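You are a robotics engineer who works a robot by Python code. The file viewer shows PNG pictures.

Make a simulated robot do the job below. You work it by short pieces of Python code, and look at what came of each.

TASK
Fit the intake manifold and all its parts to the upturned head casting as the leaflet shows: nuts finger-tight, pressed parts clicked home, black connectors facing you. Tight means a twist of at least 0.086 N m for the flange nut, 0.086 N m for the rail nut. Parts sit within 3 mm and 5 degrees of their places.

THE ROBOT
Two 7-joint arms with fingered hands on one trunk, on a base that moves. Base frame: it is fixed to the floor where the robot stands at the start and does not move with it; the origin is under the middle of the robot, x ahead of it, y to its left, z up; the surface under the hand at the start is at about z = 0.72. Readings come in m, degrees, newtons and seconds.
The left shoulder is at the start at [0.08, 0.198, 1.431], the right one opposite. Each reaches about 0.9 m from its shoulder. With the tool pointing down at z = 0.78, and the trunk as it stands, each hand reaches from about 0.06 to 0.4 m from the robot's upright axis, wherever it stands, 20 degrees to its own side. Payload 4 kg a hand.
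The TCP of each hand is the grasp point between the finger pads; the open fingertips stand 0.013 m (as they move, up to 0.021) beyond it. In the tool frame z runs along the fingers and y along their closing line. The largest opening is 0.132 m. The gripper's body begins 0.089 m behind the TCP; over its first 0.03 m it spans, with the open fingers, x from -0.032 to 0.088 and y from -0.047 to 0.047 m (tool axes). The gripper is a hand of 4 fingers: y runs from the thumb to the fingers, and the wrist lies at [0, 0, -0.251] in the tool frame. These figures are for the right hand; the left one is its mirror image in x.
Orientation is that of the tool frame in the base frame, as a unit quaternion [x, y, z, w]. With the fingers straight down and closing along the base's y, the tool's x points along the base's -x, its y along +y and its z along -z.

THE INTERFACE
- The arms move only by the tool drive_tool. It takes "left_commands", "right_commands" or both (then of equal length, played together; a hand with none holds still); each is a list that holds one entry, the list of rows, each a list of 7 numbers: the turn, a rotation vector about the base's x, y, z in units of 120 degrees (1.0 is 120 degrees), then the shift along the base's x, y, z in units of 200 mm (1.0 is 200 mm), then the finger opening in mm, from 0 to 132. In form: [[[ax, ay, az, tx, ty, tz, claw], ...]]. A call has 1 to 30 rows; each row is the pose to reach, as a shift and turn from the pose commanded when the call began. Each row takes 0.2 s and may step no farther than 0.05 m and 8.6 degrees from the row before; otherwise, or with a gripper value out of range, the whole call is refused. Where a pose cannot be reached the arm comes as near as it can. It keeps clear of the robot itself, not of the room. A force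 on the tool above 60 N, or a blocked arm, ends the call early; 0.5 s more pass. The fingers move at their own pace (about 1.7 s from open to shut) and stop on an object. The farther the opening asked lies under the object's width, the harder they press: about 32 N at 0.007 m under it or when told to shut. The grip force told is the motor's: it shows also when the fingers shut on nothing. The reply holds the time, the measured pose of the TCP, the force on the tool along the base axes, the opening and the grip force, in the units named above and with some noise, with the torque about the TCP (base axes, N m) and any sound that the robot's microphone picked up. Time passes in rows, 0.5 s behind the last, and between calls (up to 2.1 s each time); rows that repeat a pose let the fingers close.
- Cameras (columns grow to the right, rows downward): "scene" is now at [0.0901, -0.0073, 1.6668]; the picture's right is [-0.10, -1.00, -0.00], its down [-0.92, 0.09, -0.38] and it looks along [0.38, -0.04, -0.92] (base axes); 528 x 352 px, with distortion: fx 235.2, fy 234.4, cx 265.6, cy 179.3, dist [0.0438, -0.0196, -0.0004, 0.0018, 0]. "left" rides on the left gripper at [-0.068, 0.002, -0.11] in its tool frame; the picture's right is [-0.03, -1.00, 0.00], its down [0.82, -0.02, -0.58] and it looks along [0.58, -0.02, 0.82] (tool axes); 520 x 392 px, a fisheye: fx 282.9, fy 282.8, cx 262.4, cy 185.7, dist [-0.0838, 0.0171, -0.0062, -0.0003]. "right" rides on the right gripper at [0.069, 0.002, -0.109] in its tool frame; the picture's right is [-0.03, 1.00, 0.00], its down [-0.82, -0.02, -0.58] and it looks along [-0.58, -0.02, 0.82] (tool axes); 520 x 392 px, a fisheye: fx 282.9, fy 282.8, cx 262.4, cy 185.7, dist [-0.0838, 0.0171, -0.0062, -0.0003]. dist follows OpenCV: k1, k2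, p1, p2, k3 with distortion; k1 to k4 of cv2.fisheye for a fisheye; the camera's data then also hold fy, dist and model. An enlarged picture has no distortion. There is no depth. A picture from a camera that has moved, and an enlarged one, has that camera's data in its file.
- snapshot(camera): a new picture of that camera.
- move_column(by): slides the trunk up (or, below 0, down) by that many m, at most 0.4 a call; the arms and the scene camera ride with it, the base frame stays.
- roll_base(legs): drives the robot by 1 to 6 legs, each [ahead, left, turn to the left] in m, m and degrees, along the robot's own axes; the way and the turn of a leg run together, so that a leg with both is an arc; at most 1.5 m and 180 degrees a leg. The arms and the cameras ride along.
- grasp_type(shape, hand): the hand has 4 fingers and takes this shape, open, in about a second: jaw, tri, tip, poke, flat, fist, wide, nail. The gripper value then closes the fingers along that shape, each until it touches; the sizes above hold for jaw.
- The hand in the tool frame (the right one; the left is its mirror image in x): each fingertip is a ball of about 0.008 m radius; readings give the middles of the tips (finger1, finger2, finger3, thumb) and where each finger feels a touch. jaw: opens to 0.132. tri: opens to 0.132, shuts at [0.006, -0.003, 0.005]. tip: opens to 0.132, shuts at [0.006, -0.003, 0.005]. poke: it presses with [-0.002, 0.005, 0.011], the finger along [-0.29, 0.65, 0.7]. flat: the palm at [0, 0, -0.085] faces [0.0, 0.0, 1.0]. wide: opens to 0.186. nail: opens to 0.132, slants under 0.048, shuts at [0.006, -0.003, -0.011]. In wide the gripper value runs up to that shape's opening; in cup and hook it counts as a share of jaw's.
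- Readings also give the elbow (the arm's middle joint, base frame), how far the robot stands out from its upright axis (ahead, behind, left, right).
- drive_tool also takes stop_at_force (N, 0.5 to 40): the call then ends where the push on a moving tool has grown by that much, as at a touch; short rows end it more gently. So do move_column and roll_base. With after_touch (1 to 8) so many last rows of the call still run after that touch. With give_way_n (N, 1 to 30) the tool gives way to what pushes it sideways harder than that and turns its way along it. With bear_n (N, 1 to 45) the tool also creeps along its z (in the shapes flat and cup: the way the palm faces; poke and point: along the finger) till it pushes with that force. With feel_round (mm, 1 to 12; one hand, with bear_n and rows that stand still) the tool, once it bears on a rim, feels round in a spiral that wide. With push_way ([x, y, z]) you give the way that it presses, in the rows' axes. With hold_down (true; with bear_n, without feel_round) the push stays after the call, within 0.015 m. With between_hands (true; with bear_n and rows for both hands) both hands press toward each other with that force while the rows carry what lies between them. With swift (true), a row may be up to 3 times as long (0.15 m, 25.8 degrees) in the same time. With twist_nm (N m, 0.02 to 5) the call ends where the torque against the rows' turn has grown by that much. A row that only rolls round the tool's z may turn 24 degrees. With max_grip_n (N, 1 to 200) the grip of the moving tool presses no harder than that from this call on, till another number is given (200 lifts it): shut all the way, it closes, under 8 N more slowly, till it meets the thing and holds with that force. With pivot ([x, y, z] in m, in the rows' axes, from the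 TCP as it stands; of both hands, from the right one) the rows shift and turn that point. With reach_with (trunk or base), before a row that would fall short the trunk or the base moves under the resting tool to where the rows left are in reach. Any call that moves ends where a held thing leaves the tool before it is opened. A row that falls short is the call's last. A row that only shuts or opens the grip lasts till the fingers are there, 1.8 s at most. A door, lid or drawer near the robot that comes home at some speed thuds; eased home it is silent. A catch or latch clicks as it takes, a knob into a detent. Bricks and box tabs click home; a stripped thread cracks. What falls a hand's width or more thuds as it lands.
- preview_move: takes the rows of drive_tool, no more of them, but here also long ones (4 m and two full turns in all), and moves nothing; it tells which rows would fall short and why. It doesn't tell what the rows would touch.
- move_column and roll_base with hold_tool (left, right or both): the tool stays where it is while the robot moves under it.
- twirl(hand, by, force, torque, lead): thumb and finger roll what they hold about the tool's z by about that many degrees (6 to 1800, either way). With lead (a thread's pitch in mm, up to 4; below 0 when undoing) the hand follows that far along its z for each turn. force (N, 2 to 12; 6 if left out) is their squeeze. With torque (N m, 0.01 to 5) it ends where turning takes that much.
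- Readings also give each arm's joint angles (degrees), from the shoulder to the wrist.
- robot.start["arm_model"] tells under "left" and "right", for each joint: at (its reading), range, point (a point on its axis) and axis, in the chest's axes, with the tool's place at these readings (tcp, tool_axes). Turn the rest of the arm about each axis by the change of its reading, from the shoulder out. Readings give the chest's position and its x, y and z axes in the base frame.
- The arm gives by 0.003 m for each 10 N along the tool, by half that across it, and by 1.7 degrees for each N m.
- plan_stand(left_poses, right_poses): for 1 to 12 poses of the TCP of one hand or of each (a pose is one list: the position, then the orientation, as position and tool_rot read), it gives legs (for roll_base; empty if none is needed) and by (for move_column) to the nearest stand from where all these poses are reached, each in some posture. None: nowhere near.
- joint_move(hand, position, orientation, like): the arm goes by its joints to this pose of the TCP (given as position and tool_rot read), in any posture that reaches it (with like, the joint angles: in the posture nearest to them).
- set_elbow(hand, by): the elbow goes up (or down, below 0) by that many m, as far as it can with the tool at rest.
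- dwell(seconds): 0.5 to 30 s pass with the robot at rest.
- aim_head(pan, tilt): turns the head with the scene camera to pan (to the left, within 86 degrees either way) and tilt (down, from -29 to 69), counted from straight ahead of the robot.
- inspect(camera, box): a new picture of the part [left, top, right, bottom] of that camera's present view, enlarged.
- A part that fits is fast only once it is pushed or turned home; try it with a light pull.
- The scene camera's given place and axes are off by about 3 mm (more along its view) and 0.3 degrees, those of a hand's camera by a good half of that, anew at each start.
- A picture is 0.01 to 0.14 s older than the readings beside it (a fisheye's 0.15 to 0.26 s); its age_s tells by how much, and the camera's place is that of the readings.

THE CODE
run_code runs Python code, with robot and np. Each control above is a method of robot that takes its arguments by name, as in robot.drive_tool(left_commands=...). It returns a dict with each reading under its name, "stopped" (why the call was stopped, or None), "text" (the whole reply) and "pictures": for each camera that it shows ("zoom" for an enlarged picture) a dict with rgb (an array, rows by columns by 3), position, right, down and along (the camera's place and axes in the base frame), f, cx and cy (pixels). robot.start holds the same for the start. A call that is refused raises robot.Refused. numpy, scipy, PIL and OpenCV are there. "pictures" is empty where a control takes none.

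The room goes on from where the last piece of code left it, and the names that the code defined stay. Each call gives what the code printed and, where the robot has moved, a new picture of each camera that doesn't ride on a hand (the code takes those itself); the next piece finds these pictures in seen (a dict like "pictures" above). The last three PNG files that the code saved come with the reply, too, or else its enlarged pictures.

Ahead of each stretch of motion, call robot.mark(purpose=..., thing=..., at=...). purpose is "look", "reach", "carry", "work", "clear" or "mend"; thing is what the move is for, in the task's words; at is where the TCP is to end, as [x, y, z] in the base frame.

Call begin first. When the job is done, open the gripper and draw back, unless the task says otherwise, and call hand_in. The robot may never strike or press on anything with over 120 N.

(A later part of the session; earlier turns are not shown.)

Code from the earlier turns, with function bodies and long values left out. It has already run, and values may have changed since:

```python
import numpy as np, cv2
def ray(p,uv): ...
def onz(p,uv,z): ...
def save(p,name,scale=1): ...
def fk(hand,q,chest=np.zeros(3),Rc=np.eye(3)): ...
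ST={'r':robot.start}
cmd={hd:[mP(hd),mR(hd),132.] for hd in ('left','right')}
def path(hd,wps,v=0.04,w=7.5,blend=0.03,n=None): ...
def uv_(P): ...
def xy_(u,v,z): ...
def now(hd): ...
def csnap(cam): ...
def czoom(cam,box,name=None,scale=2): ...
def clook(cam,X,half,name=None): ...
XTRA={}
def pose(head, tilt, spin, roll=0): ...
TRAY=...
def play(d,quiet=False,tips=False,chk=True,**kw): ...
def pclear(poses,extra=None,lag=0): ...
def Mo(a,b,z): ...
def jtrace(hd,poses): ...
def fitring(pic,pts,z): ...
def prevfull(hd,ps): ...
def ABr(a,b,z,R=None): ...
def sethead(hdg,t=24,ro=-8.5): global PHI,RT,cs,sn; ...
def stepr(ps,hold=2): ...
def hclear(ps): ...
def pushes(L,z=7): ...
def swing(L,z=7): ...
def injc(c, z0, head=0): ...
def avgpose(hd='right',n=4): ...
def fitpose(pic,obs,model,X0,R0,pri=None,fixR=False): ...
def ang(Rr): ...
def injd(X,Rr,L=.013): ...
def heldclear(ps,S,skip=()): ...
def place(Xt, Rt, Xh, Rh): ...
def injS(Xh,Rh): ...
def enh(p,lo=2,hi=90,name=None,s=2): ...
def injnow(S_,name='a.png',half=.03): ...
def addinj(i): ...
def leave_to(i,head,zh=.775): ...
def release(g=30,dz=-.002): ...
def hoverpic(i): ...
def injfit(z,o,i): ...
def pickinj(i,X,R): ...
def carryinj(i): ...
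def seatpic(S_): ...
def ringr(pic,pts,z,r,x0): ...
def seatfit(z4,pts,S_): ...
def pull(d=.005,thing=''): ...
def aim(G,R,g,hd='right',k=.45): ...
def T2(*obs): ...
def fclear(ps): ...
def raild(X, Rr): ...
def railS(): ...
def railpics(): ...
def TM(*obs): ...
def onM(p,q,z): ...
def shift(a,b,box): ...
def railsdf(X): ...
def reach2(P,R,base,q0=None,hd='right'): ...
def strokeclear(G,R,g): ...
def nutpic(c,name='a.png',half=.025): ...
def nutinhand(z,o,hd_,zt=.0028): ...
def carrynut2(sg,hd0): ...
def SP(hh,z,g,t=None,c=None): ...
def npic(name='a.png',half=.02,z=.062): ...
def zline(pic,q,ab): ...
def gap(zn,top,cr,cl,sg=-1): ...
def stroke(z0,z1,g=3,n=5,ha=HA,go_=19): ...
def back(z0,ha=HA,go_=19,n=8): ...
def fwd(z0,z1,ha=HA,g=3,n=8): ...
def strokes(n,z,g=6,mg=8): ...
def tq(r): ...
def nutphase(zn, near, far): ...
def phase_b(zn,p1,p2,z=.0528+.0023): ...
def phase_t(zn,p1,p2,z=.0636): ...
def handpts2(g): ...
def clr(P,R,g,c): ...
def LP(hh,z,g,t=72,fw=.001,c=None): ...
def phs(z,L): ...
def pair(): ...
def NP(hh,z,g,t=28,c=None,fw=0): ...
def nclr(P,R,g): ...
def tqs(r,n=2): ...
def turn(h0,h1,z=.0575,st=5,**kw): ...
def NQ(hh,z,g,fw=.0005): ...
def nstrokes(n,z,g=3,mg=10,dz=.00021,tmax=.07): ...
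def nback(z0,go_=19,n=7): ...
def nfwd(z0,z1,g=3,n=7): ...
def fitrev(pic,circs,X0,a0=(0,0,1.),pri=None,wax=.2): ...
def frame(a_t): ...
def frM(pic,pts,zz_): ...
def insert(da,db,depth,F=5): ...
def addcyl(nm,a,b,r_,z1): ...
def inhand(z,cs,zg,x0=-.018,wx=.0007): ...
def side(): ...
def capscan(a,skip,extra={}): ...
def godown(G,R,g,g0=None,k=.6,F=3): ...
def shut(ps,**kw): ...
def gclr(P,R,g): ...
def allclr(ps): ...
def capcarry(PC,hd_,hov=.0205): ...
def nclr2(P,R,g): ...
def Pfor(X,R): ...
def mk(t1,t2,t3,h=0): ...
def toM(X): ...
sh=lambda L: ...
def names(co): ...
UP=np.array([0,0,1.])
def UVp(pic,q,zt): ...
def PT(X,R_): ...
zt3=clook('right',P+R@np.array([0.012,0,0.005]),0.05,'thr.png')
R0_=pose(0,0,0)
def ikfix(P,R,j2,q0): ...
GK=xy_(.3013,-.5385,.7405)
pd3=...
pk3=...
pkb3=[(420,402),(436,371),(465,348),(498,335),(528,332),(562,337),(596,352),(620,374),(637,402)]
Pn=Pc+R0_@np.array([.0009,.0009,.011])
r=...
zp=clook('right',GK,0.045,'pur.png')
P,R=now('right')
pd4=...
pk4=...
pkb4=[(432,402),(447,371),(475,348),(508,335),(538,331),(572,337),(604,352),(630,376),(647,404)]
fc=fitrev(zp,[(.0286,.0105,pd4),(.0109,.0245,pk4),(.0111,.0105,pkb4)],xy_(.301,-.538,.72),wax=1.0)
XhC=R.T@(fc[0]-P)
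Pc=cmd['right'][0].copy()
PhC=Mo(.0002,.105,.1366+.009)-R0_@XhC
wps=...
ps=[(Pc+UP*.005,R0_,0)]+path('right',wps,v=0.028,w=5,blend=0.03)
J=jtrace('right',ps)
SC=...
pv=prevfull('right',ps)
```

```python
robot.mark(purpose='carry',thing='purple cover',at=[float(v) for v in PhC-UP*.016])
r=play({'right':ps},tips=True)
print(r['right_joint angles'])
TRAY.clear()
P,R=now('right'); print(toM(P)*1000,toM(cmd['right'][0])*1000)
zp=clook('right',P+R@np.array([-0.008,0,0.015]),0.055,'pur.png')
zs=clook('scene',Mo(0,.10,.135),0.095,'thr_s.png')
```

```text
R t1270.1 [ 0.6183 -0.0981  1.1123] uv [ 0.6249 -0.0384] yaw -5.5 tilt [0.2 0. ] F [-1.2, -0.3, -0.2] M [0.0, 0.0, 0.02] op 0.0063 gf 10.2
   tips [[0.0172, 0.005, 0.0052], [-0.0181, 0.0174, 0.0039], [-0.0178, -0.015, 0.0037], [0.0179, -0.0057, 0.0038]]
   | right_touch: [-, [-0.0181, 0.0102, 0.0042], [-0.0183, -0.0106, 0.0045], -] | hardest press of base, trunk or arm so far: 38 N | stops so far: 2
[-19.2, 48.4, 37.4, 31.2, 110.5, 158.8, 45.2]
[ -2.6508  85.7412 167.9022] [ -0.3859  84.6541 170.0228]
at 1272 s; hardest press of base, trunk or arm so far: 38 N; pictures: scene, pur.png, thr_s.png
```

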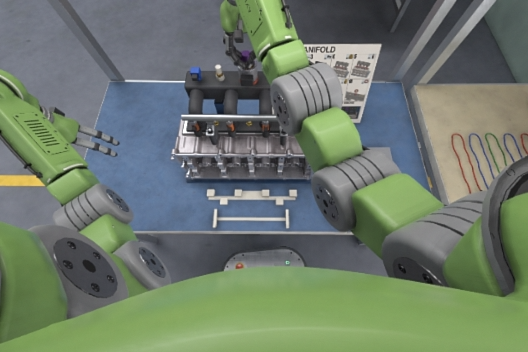

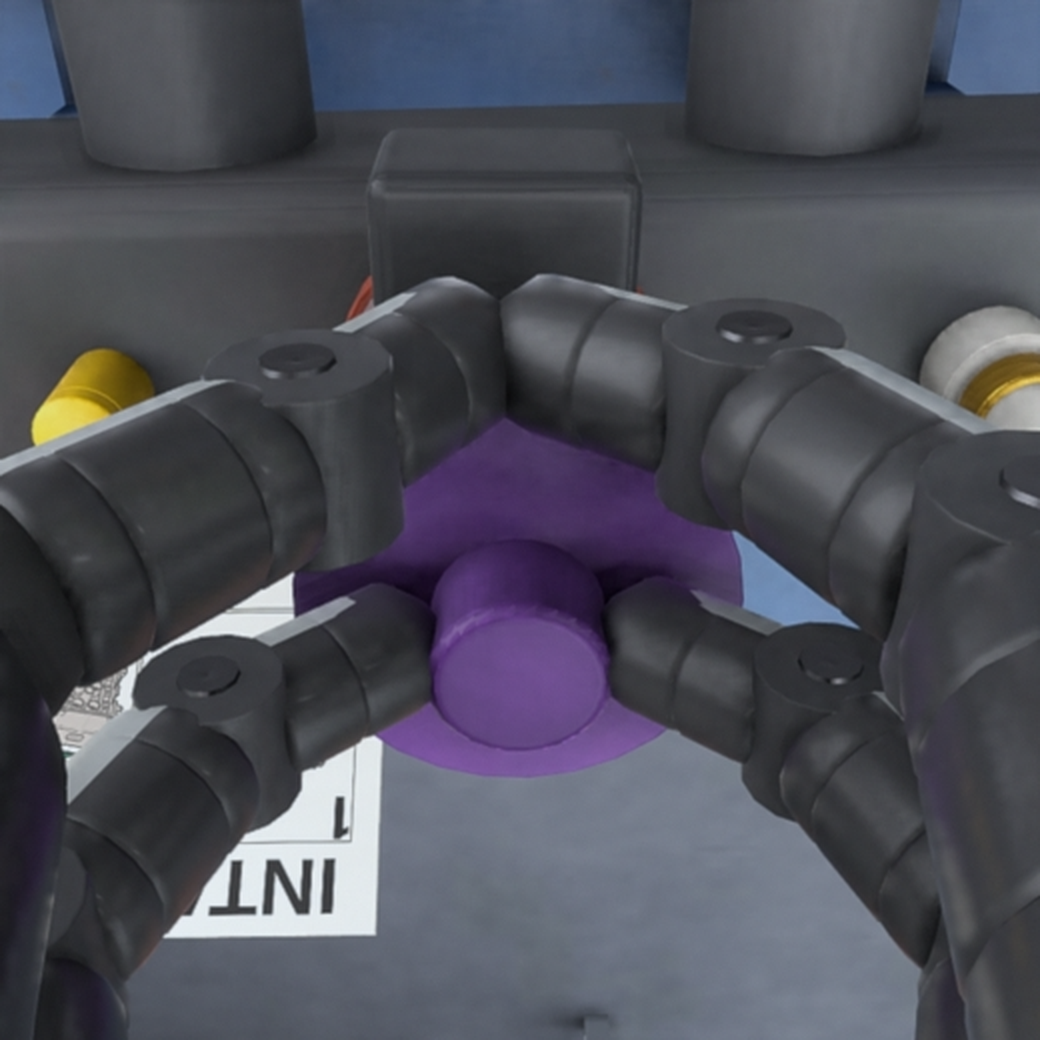

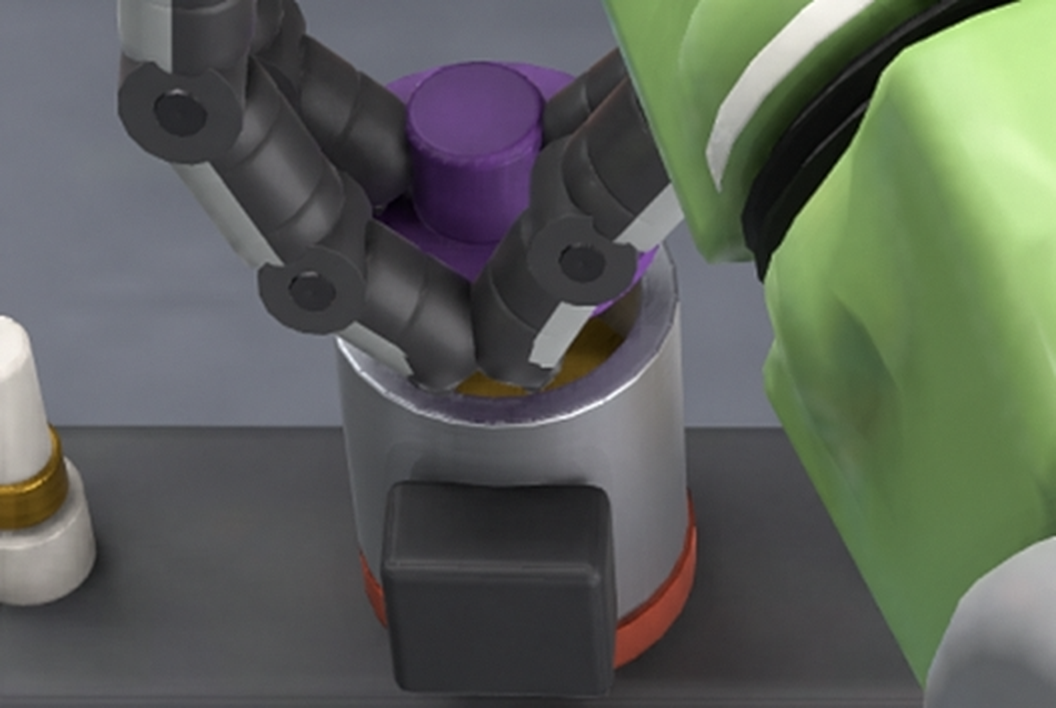

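```python
pd5=[(293,578),(295,610),(380,740),(420,760),(470,773),(520,777),(575,772),(620,757),(665,731),(743,600),(741,560),(734,533)]
pk5=[(431,668),(438,645),(458,623),(487,609),(520,604),(553,608),(582,622),(602,645),(610,672),(603,702),(583,727),(553,743),(520,749),(486,743),(456,727),(437,700)]
pkb5=[(433,597),(445,573),(466,555),(492,544),(518,540),(546,544),(572,555),(592,574),(604,597)]
fc=fitrev(zp,[(.0286,.0105,pd5),(.0109,.0245,pk5),(.0111,.0105,pkb5)],Mo(0,.106,.144),wax=1.0); print('cover',toM(fc[0])*1000,fc[1],fc[2], R.T@(fc[0]-P))
c1=[(75,358),(90,350),(105,348),(125,353),(140,365),(150,380),(154,392)]
wb=[(921,375),(930,348),(950,323),(975,310),(1000,306),(1030,312)]
for z_ in (.0815,.0835,.0855): print(z_,frM(zp,c1,z_)[:2],frM(zp,wb,z_)[:2])
# box: seated picture vs now
ot=[(259,690),(267,632),(292,580),(330,538),(383,505),(445,483),(512,477),(577,484),(638,505),(690,537),(731,579),(756,627),(767,678),(764,729),(748,776),(722,816),(690,849),(652,875),(608,893),(562,903),(514,907),(466,903),(419,891),(375,872),(335,845),(301,812),(276,775),(262,733)]
for z_ in (.134,.136,.138): print('seated rim',frM(zt3,ot,z_))
def M_(pic,q,z_): return np.round(toM(onz(pic,np.array(q,float)/2,Mo(0,0,z_)[2]))*1000,1)
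print('seated box',[M_(zt3,q,.126) for q in [(333,275),(694,268),(345,410),(684,410)]],[M_(zt3,q,.099) for q in [(385,207),(650,208)]],M_(zt3,(515,246),.125))
print('now box',[M_(zp,q,.126) for q in [(367,198),(642,195),(374,290),(637,285)]],[M_(zp,q,.099) for q in [(397,129),(612,130)]],M_(zp,(505,174),.125))
# scene
srim=[(336,340),(360,375),(400,404),(450,421),(500,426),(560,417),(610,395),(655,352),(678,300),(672,255)]
sk=[(407,118),(415,92),(440,71),(475,63),(512,69),(538,90),(546,118),(538,143),(512,162),(475,168),(438,160),(414,142)]
skb=[(415,215),(440,235),(478,243),(505,238)]
for z_ in (.134,.1366): print('scene rim',frM(zs,srim,z_))
zk=toM(fc[0])[2]+.0245
print('scene knob',zk,frM(zs,sk,zk),frM(zs,sk,zk-.001))
```

```text
cover [ -1.8858 106.5038 143.5663] [-0.005   0.0088  0.9999] 0.179 [-0.0207 -0.0008  0.0244]
0.0815 (array([ 71.1, 106.5,  81.5]), np.float64(7.8)) (array([-85.5, 105.9,  81.5]), np.float64(11.39))
0.0835 (array([ 70.3, 105.6,  83.5]), np.float64(7.72)) (array([-84.6, 105. ,  83.5]), np.float64(11.27))
0.0855 (array([ 69.6, 104.7,  85.5]), np.float64(7.64)) (array([-83.8, 104.1,  85.5]), np.float64(11.15))
seated rim (array([ -0.3, 106.7, 134. ]), np.float64(29.0), np.float64(0.07))
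seated rim (array([ -0.4, 105.3, 136. ]), np.float64(28.43), np.float64(0.07))
seated rim (array([ -0.4, 104. , 138. ]), np.float64(27.86), np.float64(0.07))
seated box [array([ 15.7,  60.4, 126. ]), array([-18.8,  60.5, 126. ]), array([ 16. ,  73.3, 126. ]), array([-18.8,  74.1, 126. ])] [array([13.3, 58.5, 99. ]), array([-17.2,  59.3,  99. ])] [ -1.8  58.4 125. ]
now box [array([ 16.1,  61.8, 126. ]), array([-18.6,  62.2, 126. ]), array([ 16.3,  73.6, 126. ]), array([-18.4,  73.8, 126. ])] [array([14.3, 59.7, 99. ]), array([-16.7,  60.5,  99. ])] [ -1.4  59.5 125. ]
scene rim (array([ -3.3, 110.3, 134. ]), np.float64(28.37), np.float64(0.06))
scene rim (array([ -3. , 107.4, 136.6]), np.float64(28.22), np.float64(0.06))
scene knob 0.16806634364824252 (array([ -4.7, 108.9, 168.1]), np.float64(11.04), np.float64(0.07)) (array([ -4.8, 110. , 167.1]), np.float64(11.06), np.float64(0.07))
at 1272 s; hardest press of base, trunk or arm so far: 38 N; pictures: none, as the robot has not moved
```

```python
Pc,Rc=cmd['right'][0].copy(),cmd['right'][1].copy()
dl=Mo(.0011,-.0002,0)-Mo(0,0,0)
ps=[(Pc+dl-UP*d,Rc,0) for d in (.002,.0045)]
r=play({'right':ps},stop_at_force=3)
P,R=now('right'); print(toM(P)*1000,toM(cmd['right'][0])*1000)
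zp=clook('right',P+R@np.array([-0.008,0,0.015]),0.055,'pur.png')
zs=clook('scene',Mo(0,.10,.135),0.095,'thr_s.png')
```

```text
R t1275.3 [ 0.6158 -0.1003  1.108 ] uv [ 0.6226 -0.0408] yaw -5.5 tilt [ 0.  -0.1] F [0.6, 0.0, -0.5] M [0.02, -0.01, -0.04] op 0.0063 gf 10.0
   | right_touch: [-, [-0.0179, 0.0107, 0.0037], [-0.0179, -0.0102, 0.0044], -] | hardest press of base, trunk or arm so far: 38 N | stops so far: 2
[  0.0274  83.3122 163.5462] [  0.7141  84.4541 165.5228]
at 1277 s; hardest press of base, trunk or arm so far: 38 N; pictures: scene, pur.png, thr_s.png
```

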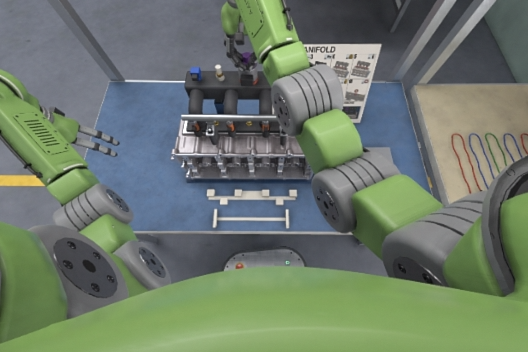

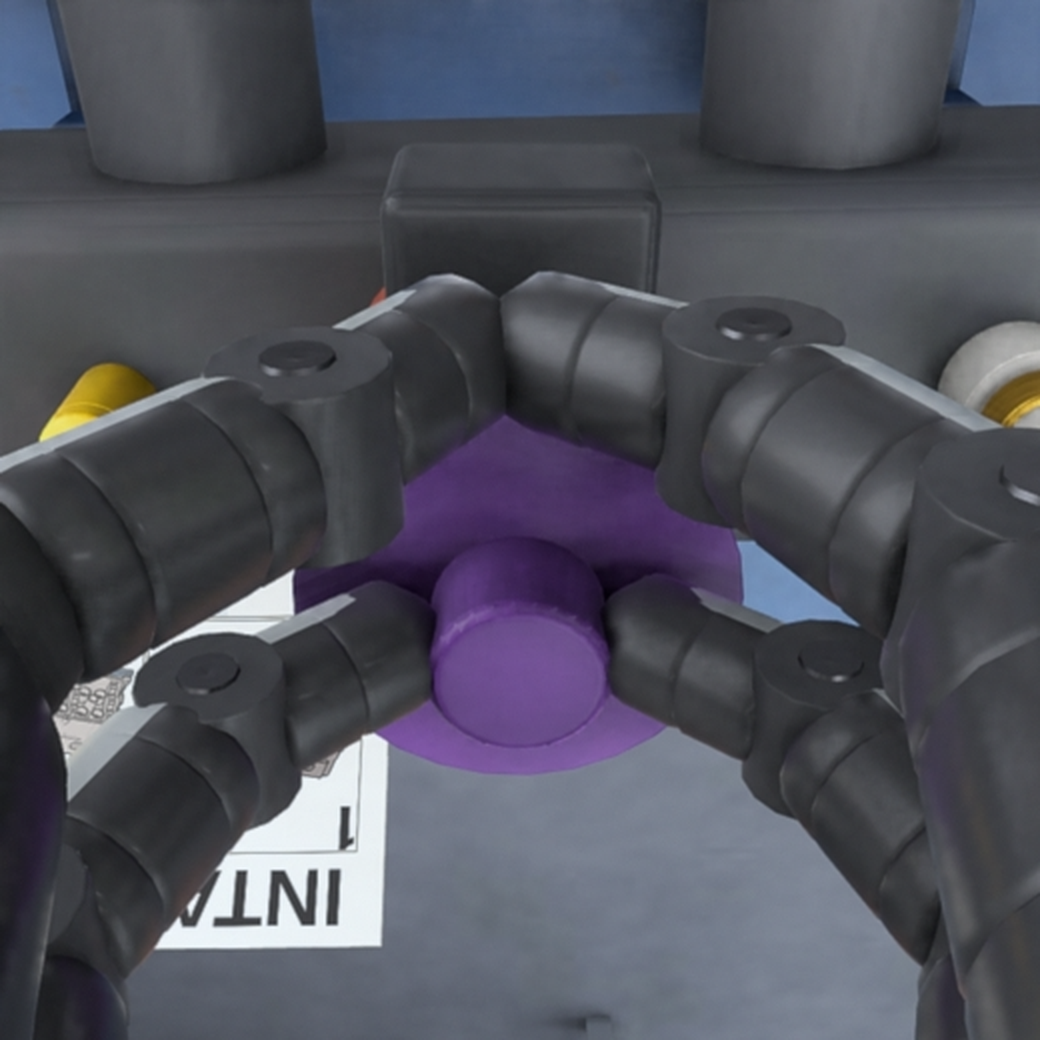

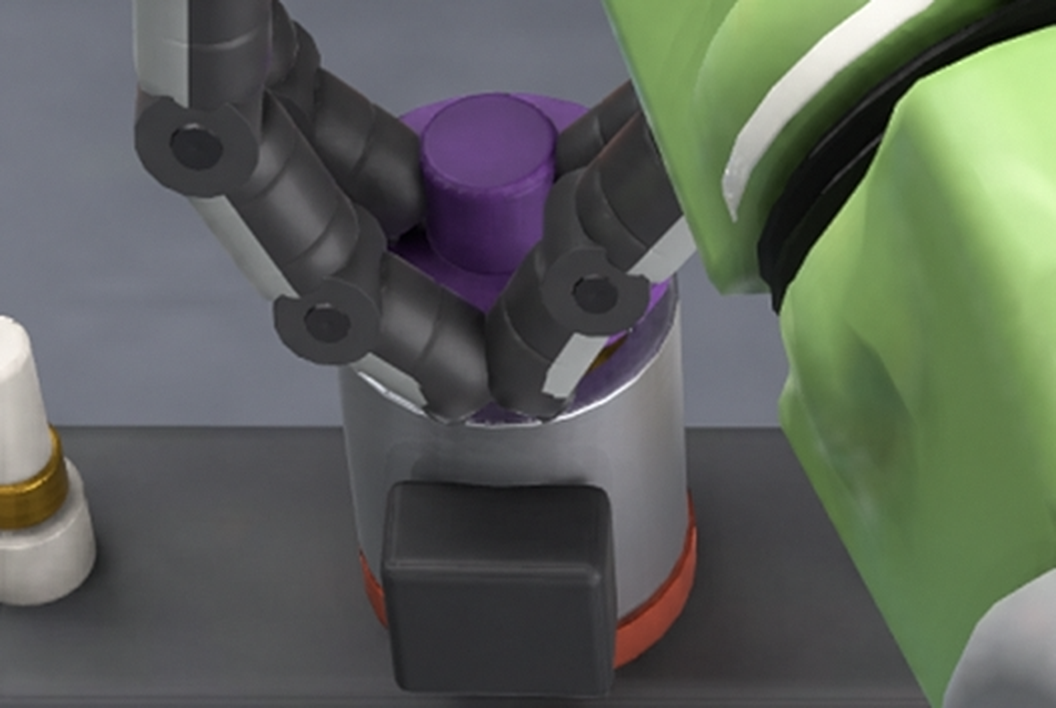

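```python
s_=lambda L:[(x,y-3) for x,y in L]
fc=fitrev(zp,[(.0286,.0105,s_(pd5)),(.0109,.0245,s_(pk5)),(.0111,.0105,s_(pkb5))],Mo(0,.106,.14),wax=1.0); print('cover',toM(fc[0])*1000,fc[1],fc[2])
print('now box',[M_(zp,q,.126) for q in [(380,217),(661,214),(386,290),(656,285)]],[M_(zp,q,.099) for q in [(410,144),(630,145)]],M_(zp,(520,192),.125))
c1=[(82,373),(95,365),(110,363),(130,368),(145,378),(157,391)]
wb=[(940,388),(950,362),(970,339),(995,325),(1020,321)]
for z_ in (.0815,.0835): print(z_,frM(zp,c1,z_)[:2],frM(zp,wb,z_)[:2])
sk=[(420,150),(428,123),(453,101),(488,93),(525,100),(550,121),(558,150),(550,175),(524,194),(488,200),(451,192),(427,174)]
zk=toM(fc[0])[2]+.0245
print('scene knob',zk,frM(zs,sk,zk),'rim',frM(zs,srim,.136))
```

```text
cover [  0.6123 103.8682 138.8813] [-0.0015  0.0108  0.9999] 0.179
now box [array([ 16.7,  60.5, 126. ]), array([-18.1,  61. , 126. ]), array([ 16.7,  69.8, 126. ]), array([-17.9,  69.9, 126. ])] [array([14.8, 58.3, 99. ]), array([-16.4,  59.2,  99. ])] [ -0.7  58.2 125. ]
0.0815 (array([ 71.5, 105.3,  81.5]), np.float64(7.96)) (array([-84.7, 104.4,  81.5]), np.float64(11.08))
0.0835 (array([ 70.7, 104.4,  83.5]), np.float64(7.88)) (array([-83.8, 103.5,  83.5]), np.float64(10.97))
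scene knob 0.16338128464396412 (array([ -3.1, 107.7, 163.4]), np.float64(11.13), np.float64(0.21)) rim (array([ -3.2, 108. , 136. ]), np.float64(28.25), np.float64(0.06))
at 1277 s; hardest press of base, trunk or arm so far: 38 N; pictures: none, as the robot has not moved
```

```python
Pc,Rc=cmd['right'][0].copy(),cmd['right'][1].copy()
dl=Mo(0,.0005,0)-Mo(0,0,0)
ps=[(Pc+dl-UP*d,Rc,0) for d in (.0015,.003,.005,.007,.009,.011,.013,.015)]
r=play({'right':ps},tips=True,stop_at_force=5)
P,R=now('right'); print(toM(P)*1000,toM(cmd['right'][0])*1000)
zp=clook('right',P+R@np.array([-0.008,0,0.015]),0.055,'pur.png')
zs=clook('scene',Mo(0,.10,.135),0.095,'thr_s.png')
```

```text
R t1280.7 [ 0.6179 -0.1004  1.1025] uv [ 0.6247 -0.0407] yaw -5.4 tilt [ 0.2 -0.1] F [0.9, 0.4, 0.2] M [0.0, -0.02, -0.01] op 0.0063 gf 10.0
   tips [[0.0172, 0.005, 0.0052], [-0.0181, 0.0174, 0.0039], [-0.0178, -0.015, 0.0037], [0.0179, -0.0057, 0.0038]]
   | right_touch: [-, [-0.0173, 0.0114, 0.0044], [-0.0172, -0.011, 0.0038], -] | hardest press of base, trunk or arm so far: 38 N | stops so far: 2 | stopped in row 7 (right hand): the force on the tool changed by as much as was asked; the commanded pose now lies on the row's line, as far along as the tool got
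[  0.014   85.3264 158.1838] [  0.0133  85.4216 158.1893]
at 1282 s; hardest press of base, trunk or arm so far: 38 N; pictures: scene, pur.png, thr_s.png
```

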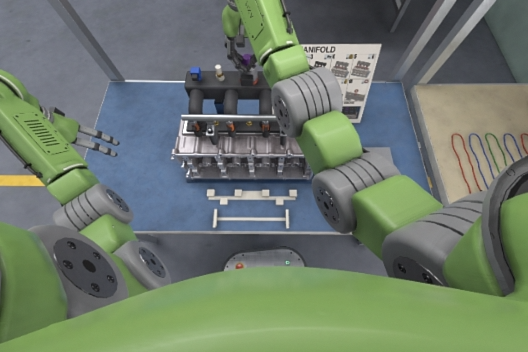

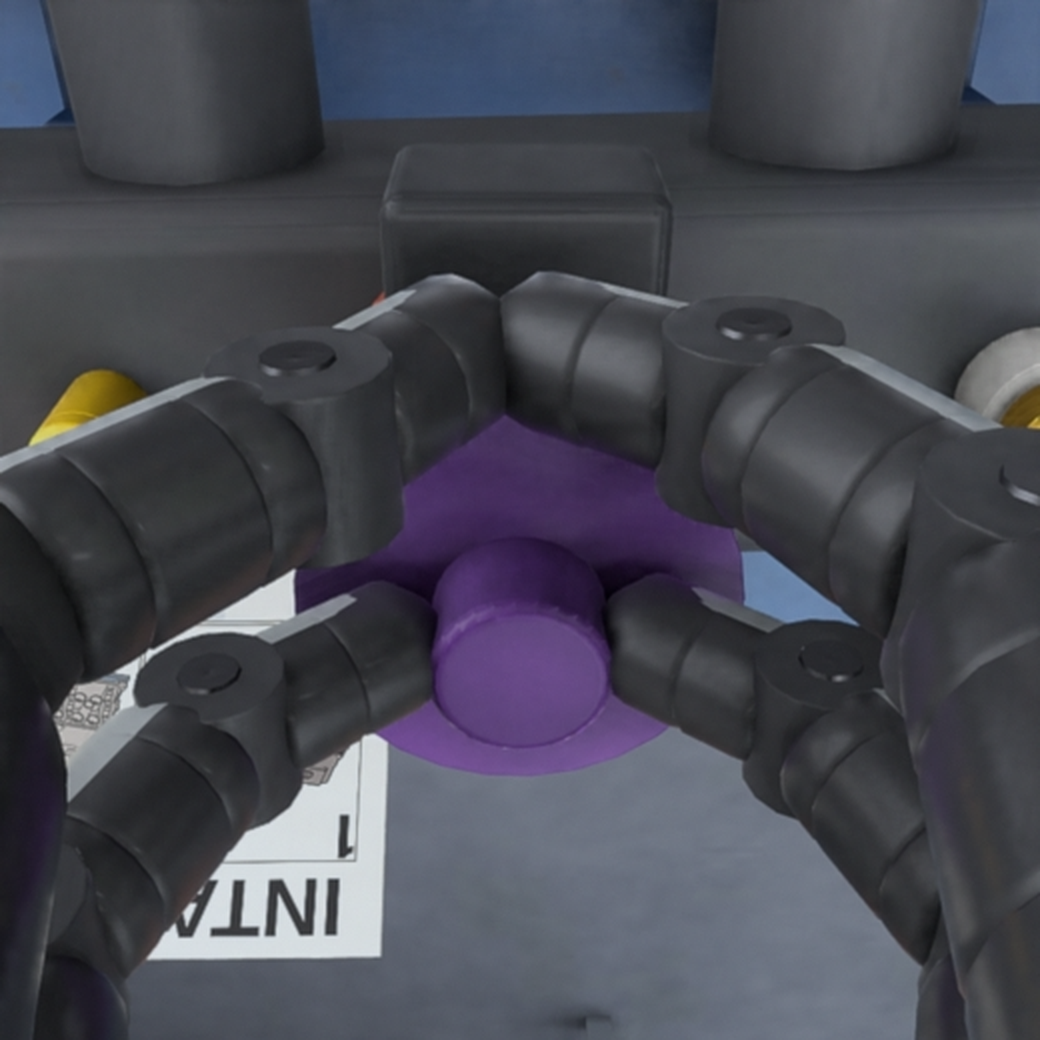

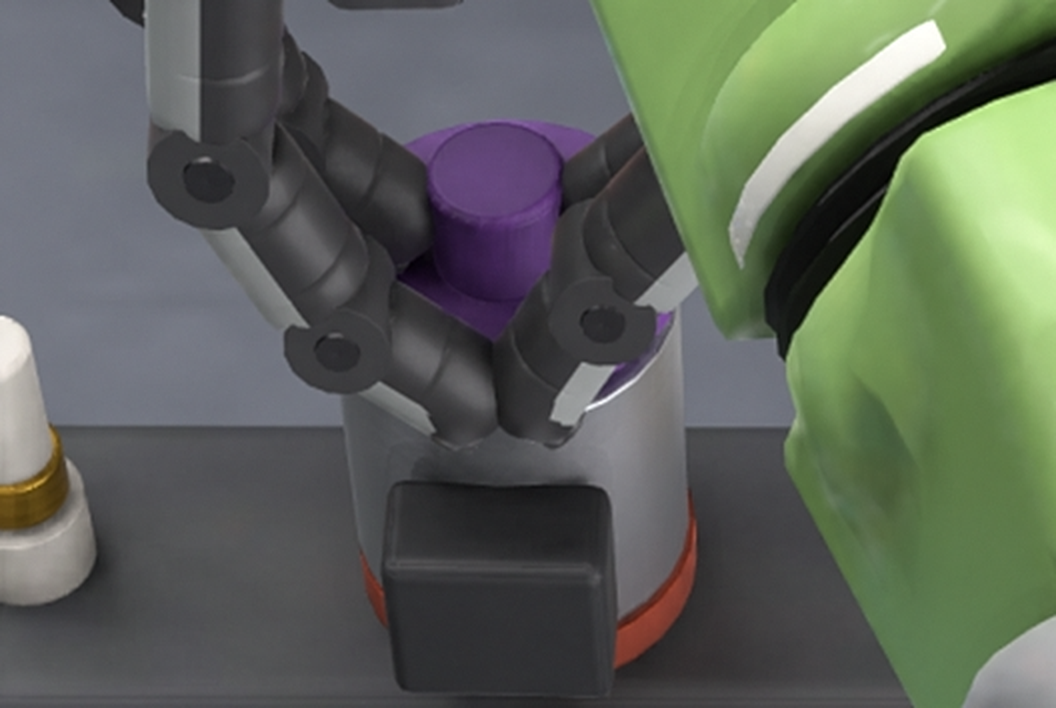

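```python
Pc,Rc=cmd['right'][0].copy(),cmd['right'][1].copy()
robot.mark(purpose='work',thing='purple cover',at=[float(v) for v in Pc-UP*.005])
ps=[(Pc-UP*d,Rc,0) for d in (.002,.004,.006,.008,.010,.012,.014)]
r=play({'right':ps},tips=True,stop_at_force=12)
P,R=now('right'); print(toM(P)*1000,toM(cmd['right'][0])*1000)
zp=clook('right',P+R@np.array([-0.008,0,0.015]),0.055,'pur.png')
zs=clook('scene',Mo(0,.10,.135),0.095,'thr_s.png')
```

```text
R t1284.3 [ 0.6179 -0.1006  1.0965] uv [ 0.6247 -0.0409] yaw -5.4 tilt [0.1 0.1] F [1.1, -0.1, 2.8] M [0.03, -0.06, -0.01] op 0.0063 gf 10.2
   tips [[0.0172, 0.005, 0.0052], [-0.0181, 0.0174, 0.0039], [-0.0173, -0.0162, 0.0045], [0.0179, -0.0057, 0.0038]]
   | right_touch: [-, [-0.0177, 0.012, 0.0054], [-0.0175, -0.0102, 0.0036], -] | heard: snap | hardest press of base, trunk or arm so far: 38 N | stops so far: 2 | stopped in row 7 (right hand): the force on the tool changed by as much as was asked; the commanded pose now lies on the row's line, as far along as the tool got
[  0.2426  85.3945 152.1614] [  0.1536  85.3475 152.1015]
at 1286 s; hardest press of base, trunk or arm so far: 38 N; pictures: scene, pur.png, thr_s.png
```

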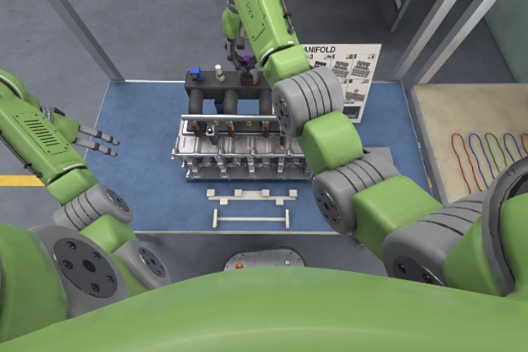

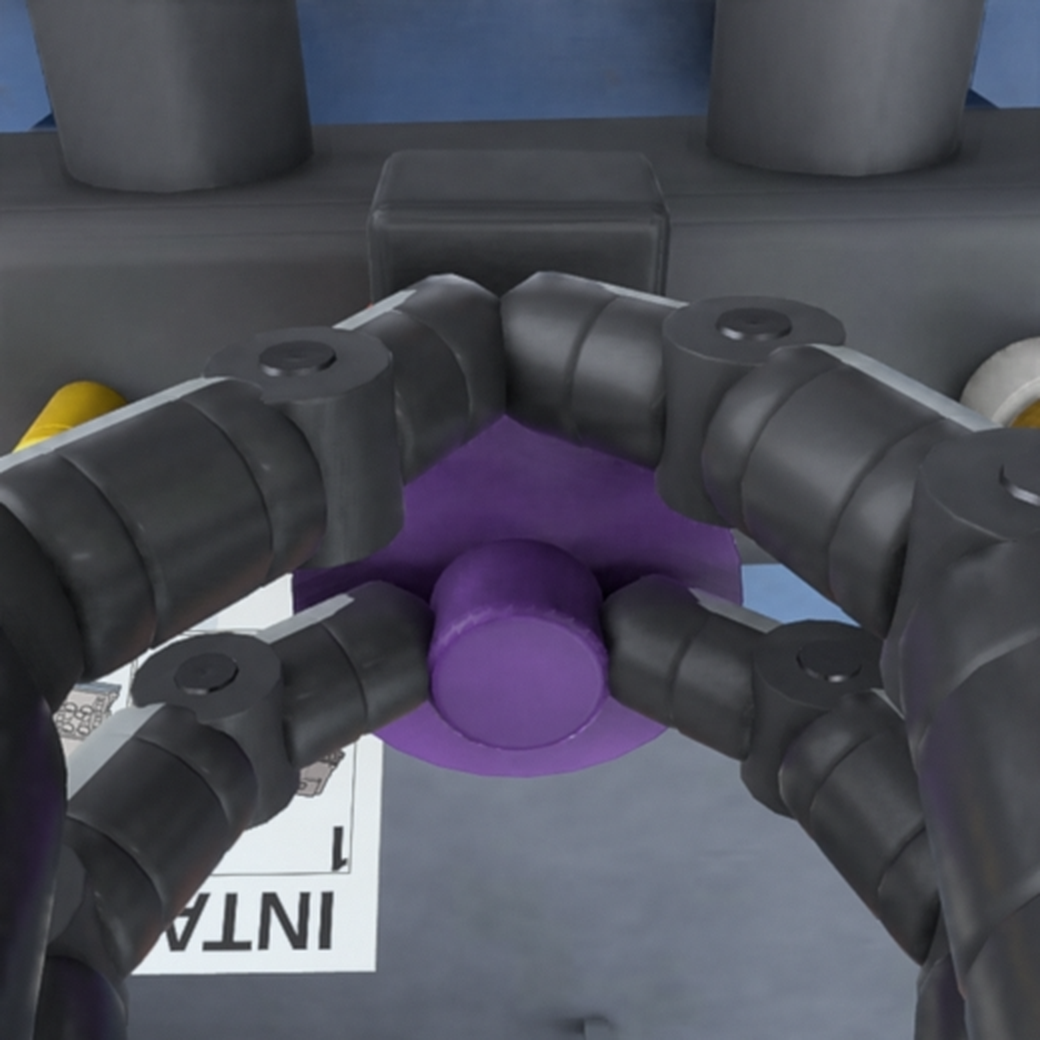

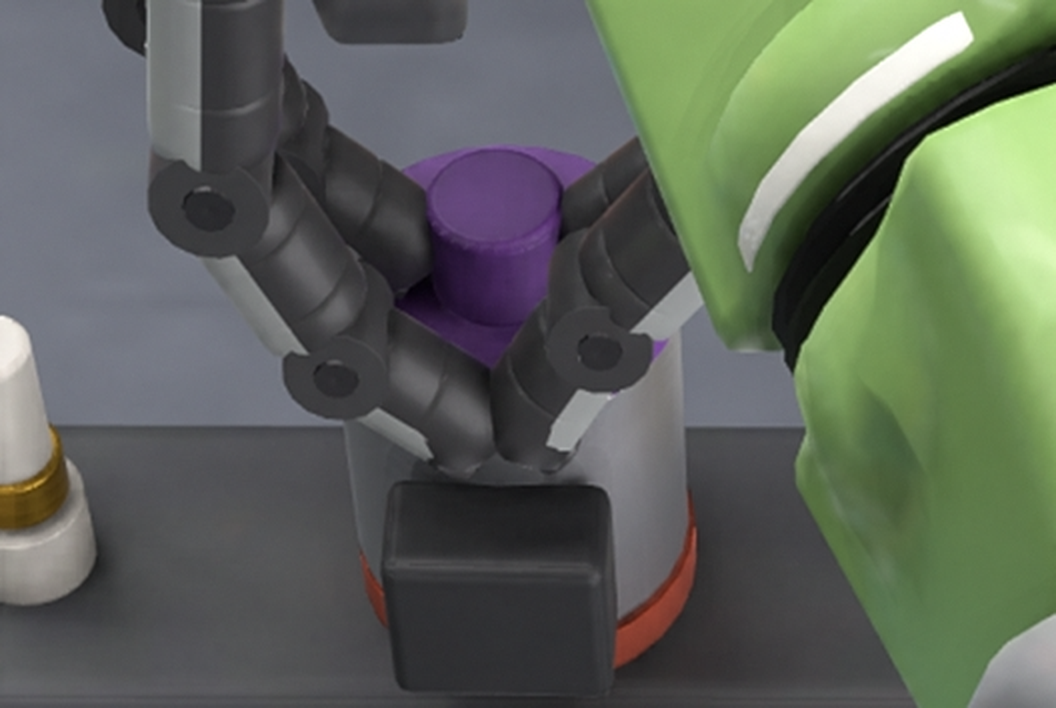

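```python
Pc,Rc=cmd['right'][0].copy(),cmd['right'][1].copy()
robot.mark(purpose='work',thing='purple cover',at=[float(v) for v in Pc+UP*.003])
ps=[(Pc+UP*d,Rc,0) for d in (.001,.002,.0028,.0028,.0028)]
r=play({'right':ps},tips=True)
P,R=now('right'); print(toM(P)*1000,toM(cmd['right'][0])*1000)
zs=clook('scene',Mo(0,.10,.135),0.095,'thr_s.png')
```

```text
R t1287.1 [ 0.6182 -0.1003  1.0967] uv [ 0.625  -0.0406] yaw -5.5 tilt [0.  0.2] F [2.3, 1.3, -1.3] M [0.02, 0.01, 0.01] op 0.0063 gf 9.3
   tips [[0.0172, 0.005, 0.0052], [-0.0181, 0.0174, 0.0039], [-0.0181, -0.0152, 0.0039], [0.0179, -0.0057, 0.0038]]
   | right_mean force: [2.02, 0.87, -1.1] | right_touch: [-, [-0.0183, 0.0126, 0.0034], [-0.0186, -0.0107, 0.0038], -] | hardest press of base, trunk or arm so far: 38 N | stops so far: 2
[ -0.1285  85.6952 152.3931] [  0.1536  85.3475 154.9015]
at 1288 s; hardest press of base, trunk or arm so far: 38 N; pictures: scene, thr_s.png
```

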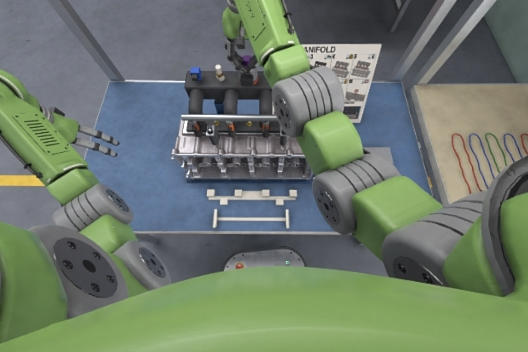

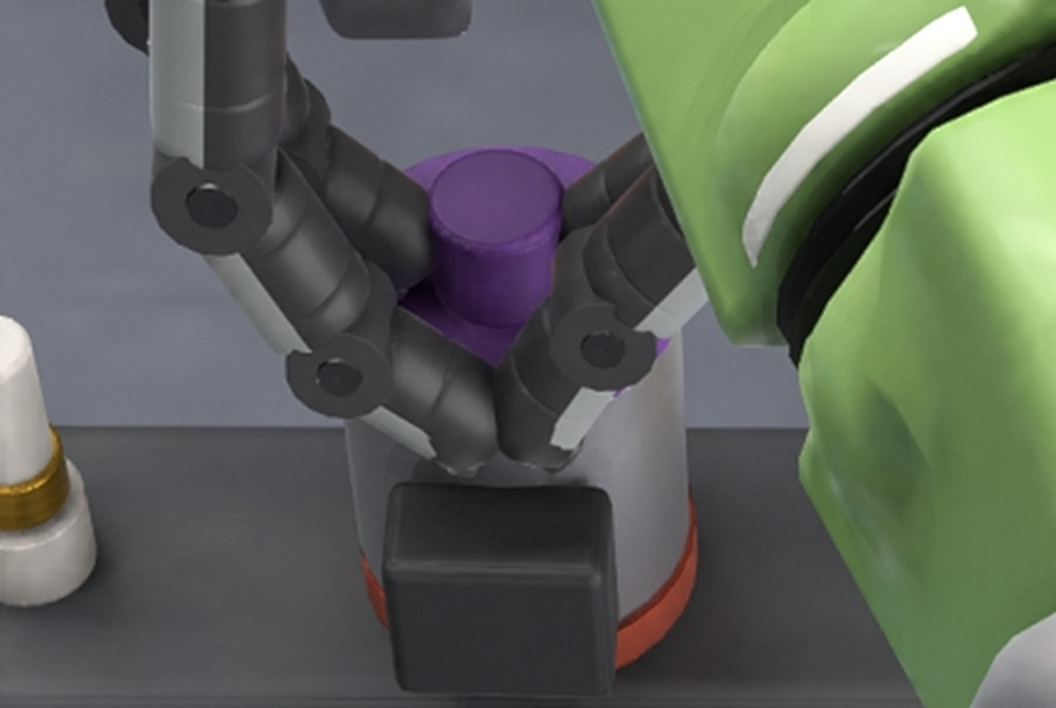

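```python
addcyl('cover',.0007,.106,.029,.141); addcyl('knob',.0007,.106,.0112,.156)
Pc,Rc=cmd['right'][0].copy(),cmd['right'][1].copy()
rel=[(Pc-UP*.001,Rc,28),(Pc-UP*.001,Rc,38),(Pc-UP*.0005,Rc,40),(Pc+UP*.005,Rc,40)]
keep=list(cmd['right'])
cmd['right']=[rel[-1][0],Rc,40]
Pend=xy_(.55,-.44,1.08)
wps=[(Pc+UP*.04,Rc,50),
     (xy_(.61,-.13,1.16),pose(0,11,0),80),
     (xy_(.58,-.29,1.15),pose(0,21,0),110),
     (Pend,pose(0,21,0),125)]
back=path('right',wps,v=0.03,w=5,blend=0.035)
cmd['right']=keep
ps=rel+back
J=jtrace('right',ps)
for j,p in list(zip(J,ps))[::2]+[(J[-1],ps[-1])]: print(np.round(j).astype(int), round(fk('right',j[:7])[2][2][1],3), np.round(uv_(p[0]),3),round(p[2]))
print(pclear(ps[5:],XTRA), pclear(ps[5:],XTRA,lag=1))
pv=prevfull('right',ps); print(pv)
```

```text
[-19  46  40  28 117 151  51   0] -0.157 [ 0.625 -0.041  1.098] 28
[-19  46  40  28 117 151  51   0] -0.157 [ 0.625 -0.041  1.099] 40
[-19  48  42  25 115 154  49   0] -0.156 [ 0.625 -0.041  1.12 ] 45
[-16  38  60  23 110 157  43   0] -0.167 [ 0.618 -0.079  1.148] 63
[-12  22  75  30 109 157  37   0] -0.183 [ 0.609 -0.136  1.158] 81
[ -6  10  83  37 111 155  33   0] -0.193 [ 0.598 -0.193  1.156] 92
[  1   1  85  48 113 155  27   0] -0.196 [ 0.587 -0.251  1.152] 103
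[  9  -5  83  57 117 153  23   0] -0.194 [ 0.577 -0.306  1.141] 112
[ 17  -8  81  61 124 148  21   0] -0.189 [ 0.566 -0.359  1.118] 117
[ 25  -9  78  62 131 144  18   0] -0.185 [ 0.556 -0.411  1.093] 122
[ 29  -9  76  62 134 141  16   0] -0.184 [ 0.55 -0.44  1.08] 125
[ 29  -9  76  62 134 141  16   0] -0.184 [ 0.55 -0.44  1.08] 125
(26.0, (0, 'knob', 0)) (26.0, (0, 'knob', 0))
every row is in reach
right fingertips at the last pose, as now bent (base frame): [[0.491, -0.483, 1.068], [0.525, -0.475, 1.081], [0.522, -0.507, 1.081], [0.489, -0.494, 1.069]]
at 1290 s; hardest press of base, trunk or arm so far: 38 N; pictures: scene
```

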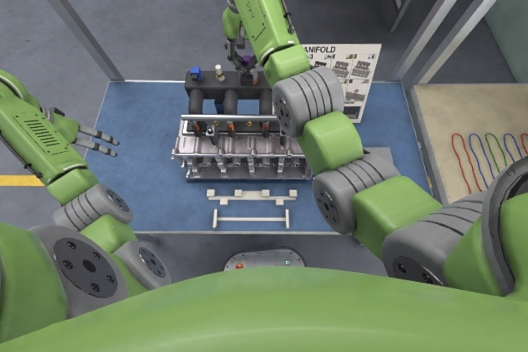

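```python
robot.mark(purpose='clear',thing='purple cover',at=[float(v) for v in Pend])
r=play({'right':ps[:7]},tips=True)
pr=csnap('right'); save(pr,'r.png',2)
zf=clook('right',Mo(0,.10,.125),0.06,'fin.png')
zf2=clook('right',Mo(.12,.10,.10),0.07,'fin2.png')
```

```text
R t1292.7 [ 0.6065 -0.1393  1.1468] uv [ 0.6171 -0.0805] yaw -5.5 tilt [ 4.7 -0.4] F [-0.4, -1.1, -0.1] M [0.01, 0.01, 0.02] op 0.0618 gf 0.2
   tips [[0.0176, 0.0391, 0.0052], [-0.0181, 0.039, 0.0052], [-0.0175, -0.0389, 0.0047], [0.0177, -0.0392, 0.0052]]
   | hardest press of base, trunk or arm so far: 38 N | stops so far: 2
at 1293 s; hardest press of base, trunk or arm so far: 38 N; pictures: scene, r.png, fin.png, fin2.png
```

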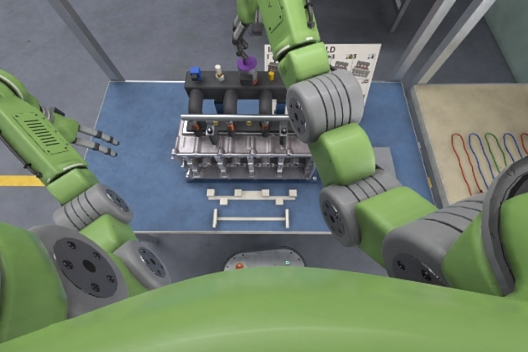

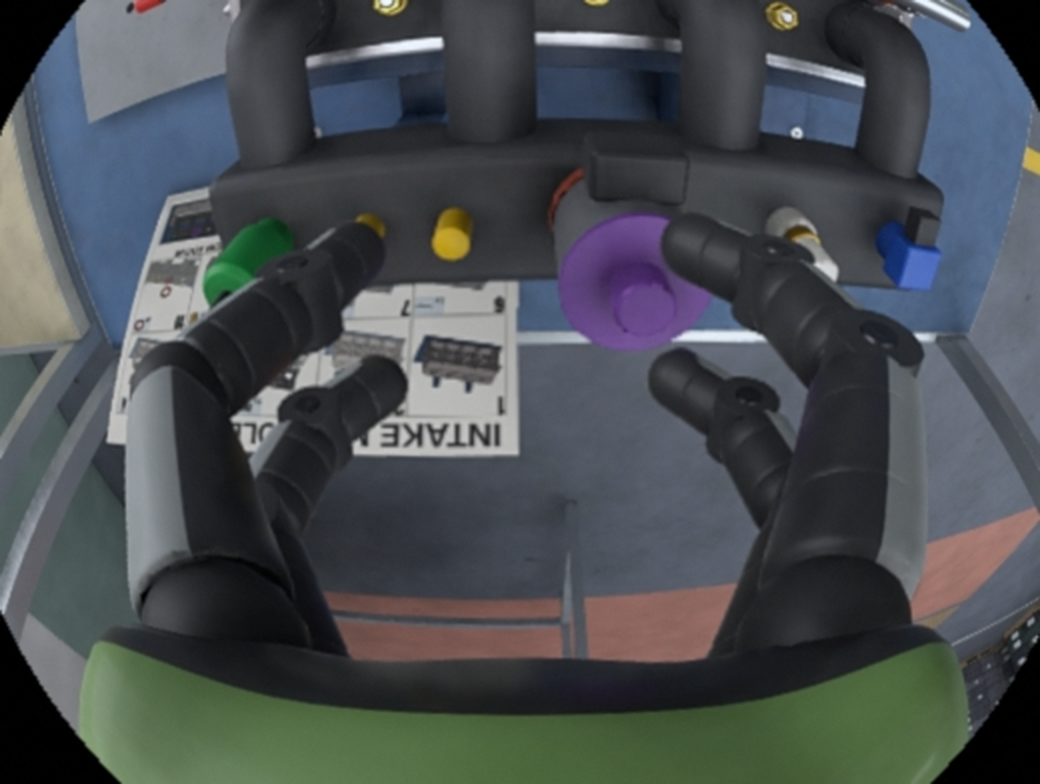

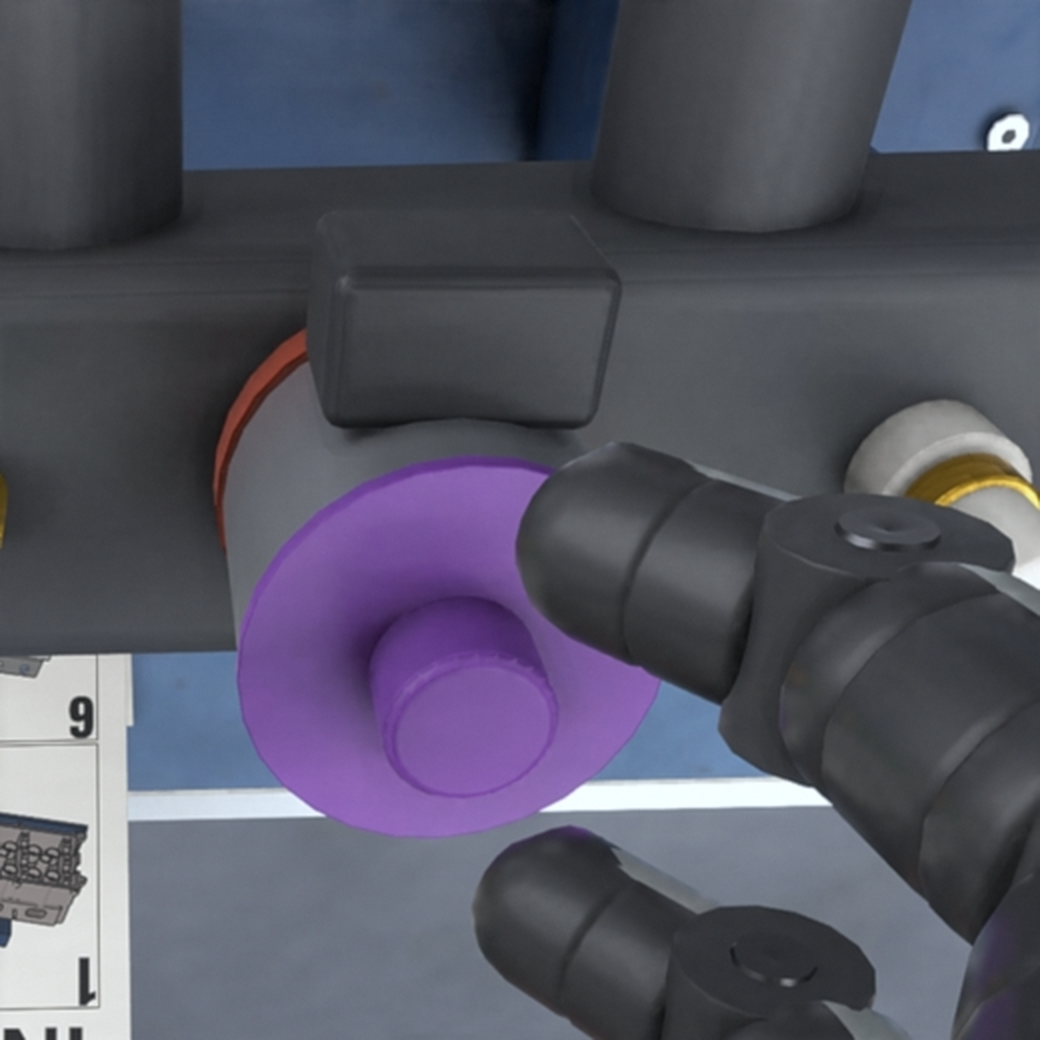

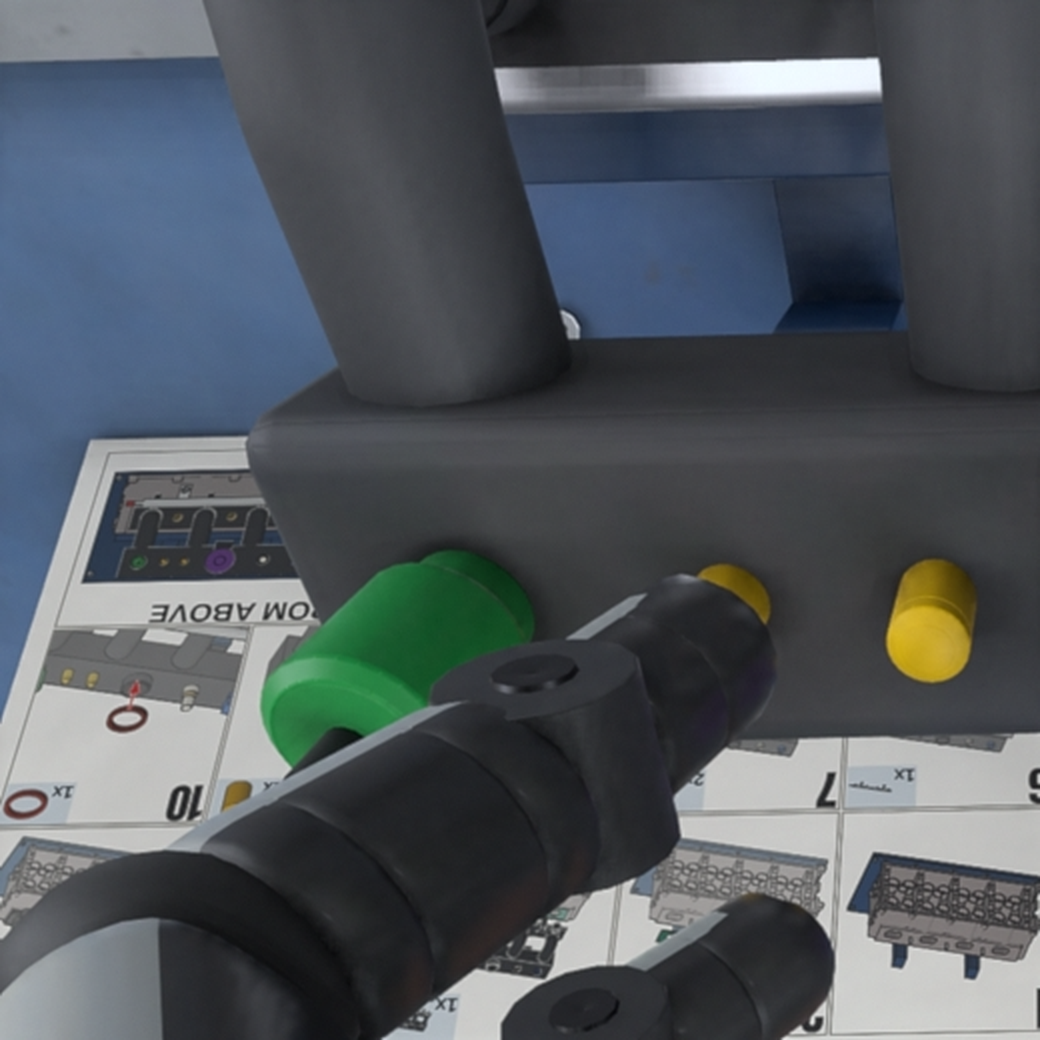

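```python
r=play({'right':ps[7:]},tips=True)
print(r['right_joint angles'])
f1=czoom('scene',[165,50,335,165],'f1.png')
f2=clook('scene',Mo(0,.10,.115),0.11,'f2.png')
f3=czoom('scene',[175,100,255,153],'f3.png')
```

```text
R t1296.7 [ 0.5053 -0.4909  1.0786] uv [ 0.55   -0.4402] yaw -5.8 tilt [20.4 -2.2] F [1.0, 0.3, 0.2] M [0.0, 0.0, 0.01] op 0.1251 gf 0.0
   tips [[0.0181, 0.0701, 0.0059], [-0.0179, 0.0702, 0.0049], [-0.0184, -0.0703, 0.0048], [0.0179, -0.0714, 0.0067]]
   | hardest press of base, trunk or arm so far: 38 N | stops so far: 2
[28.2, -10.8, 78.7, 60.5, 134.6, 139.5, 17.9]
at 1297 s; hardest press of base, trunk or arm so far: 38 N; pictures: scene, f1.png, f2.png, f3.png
```

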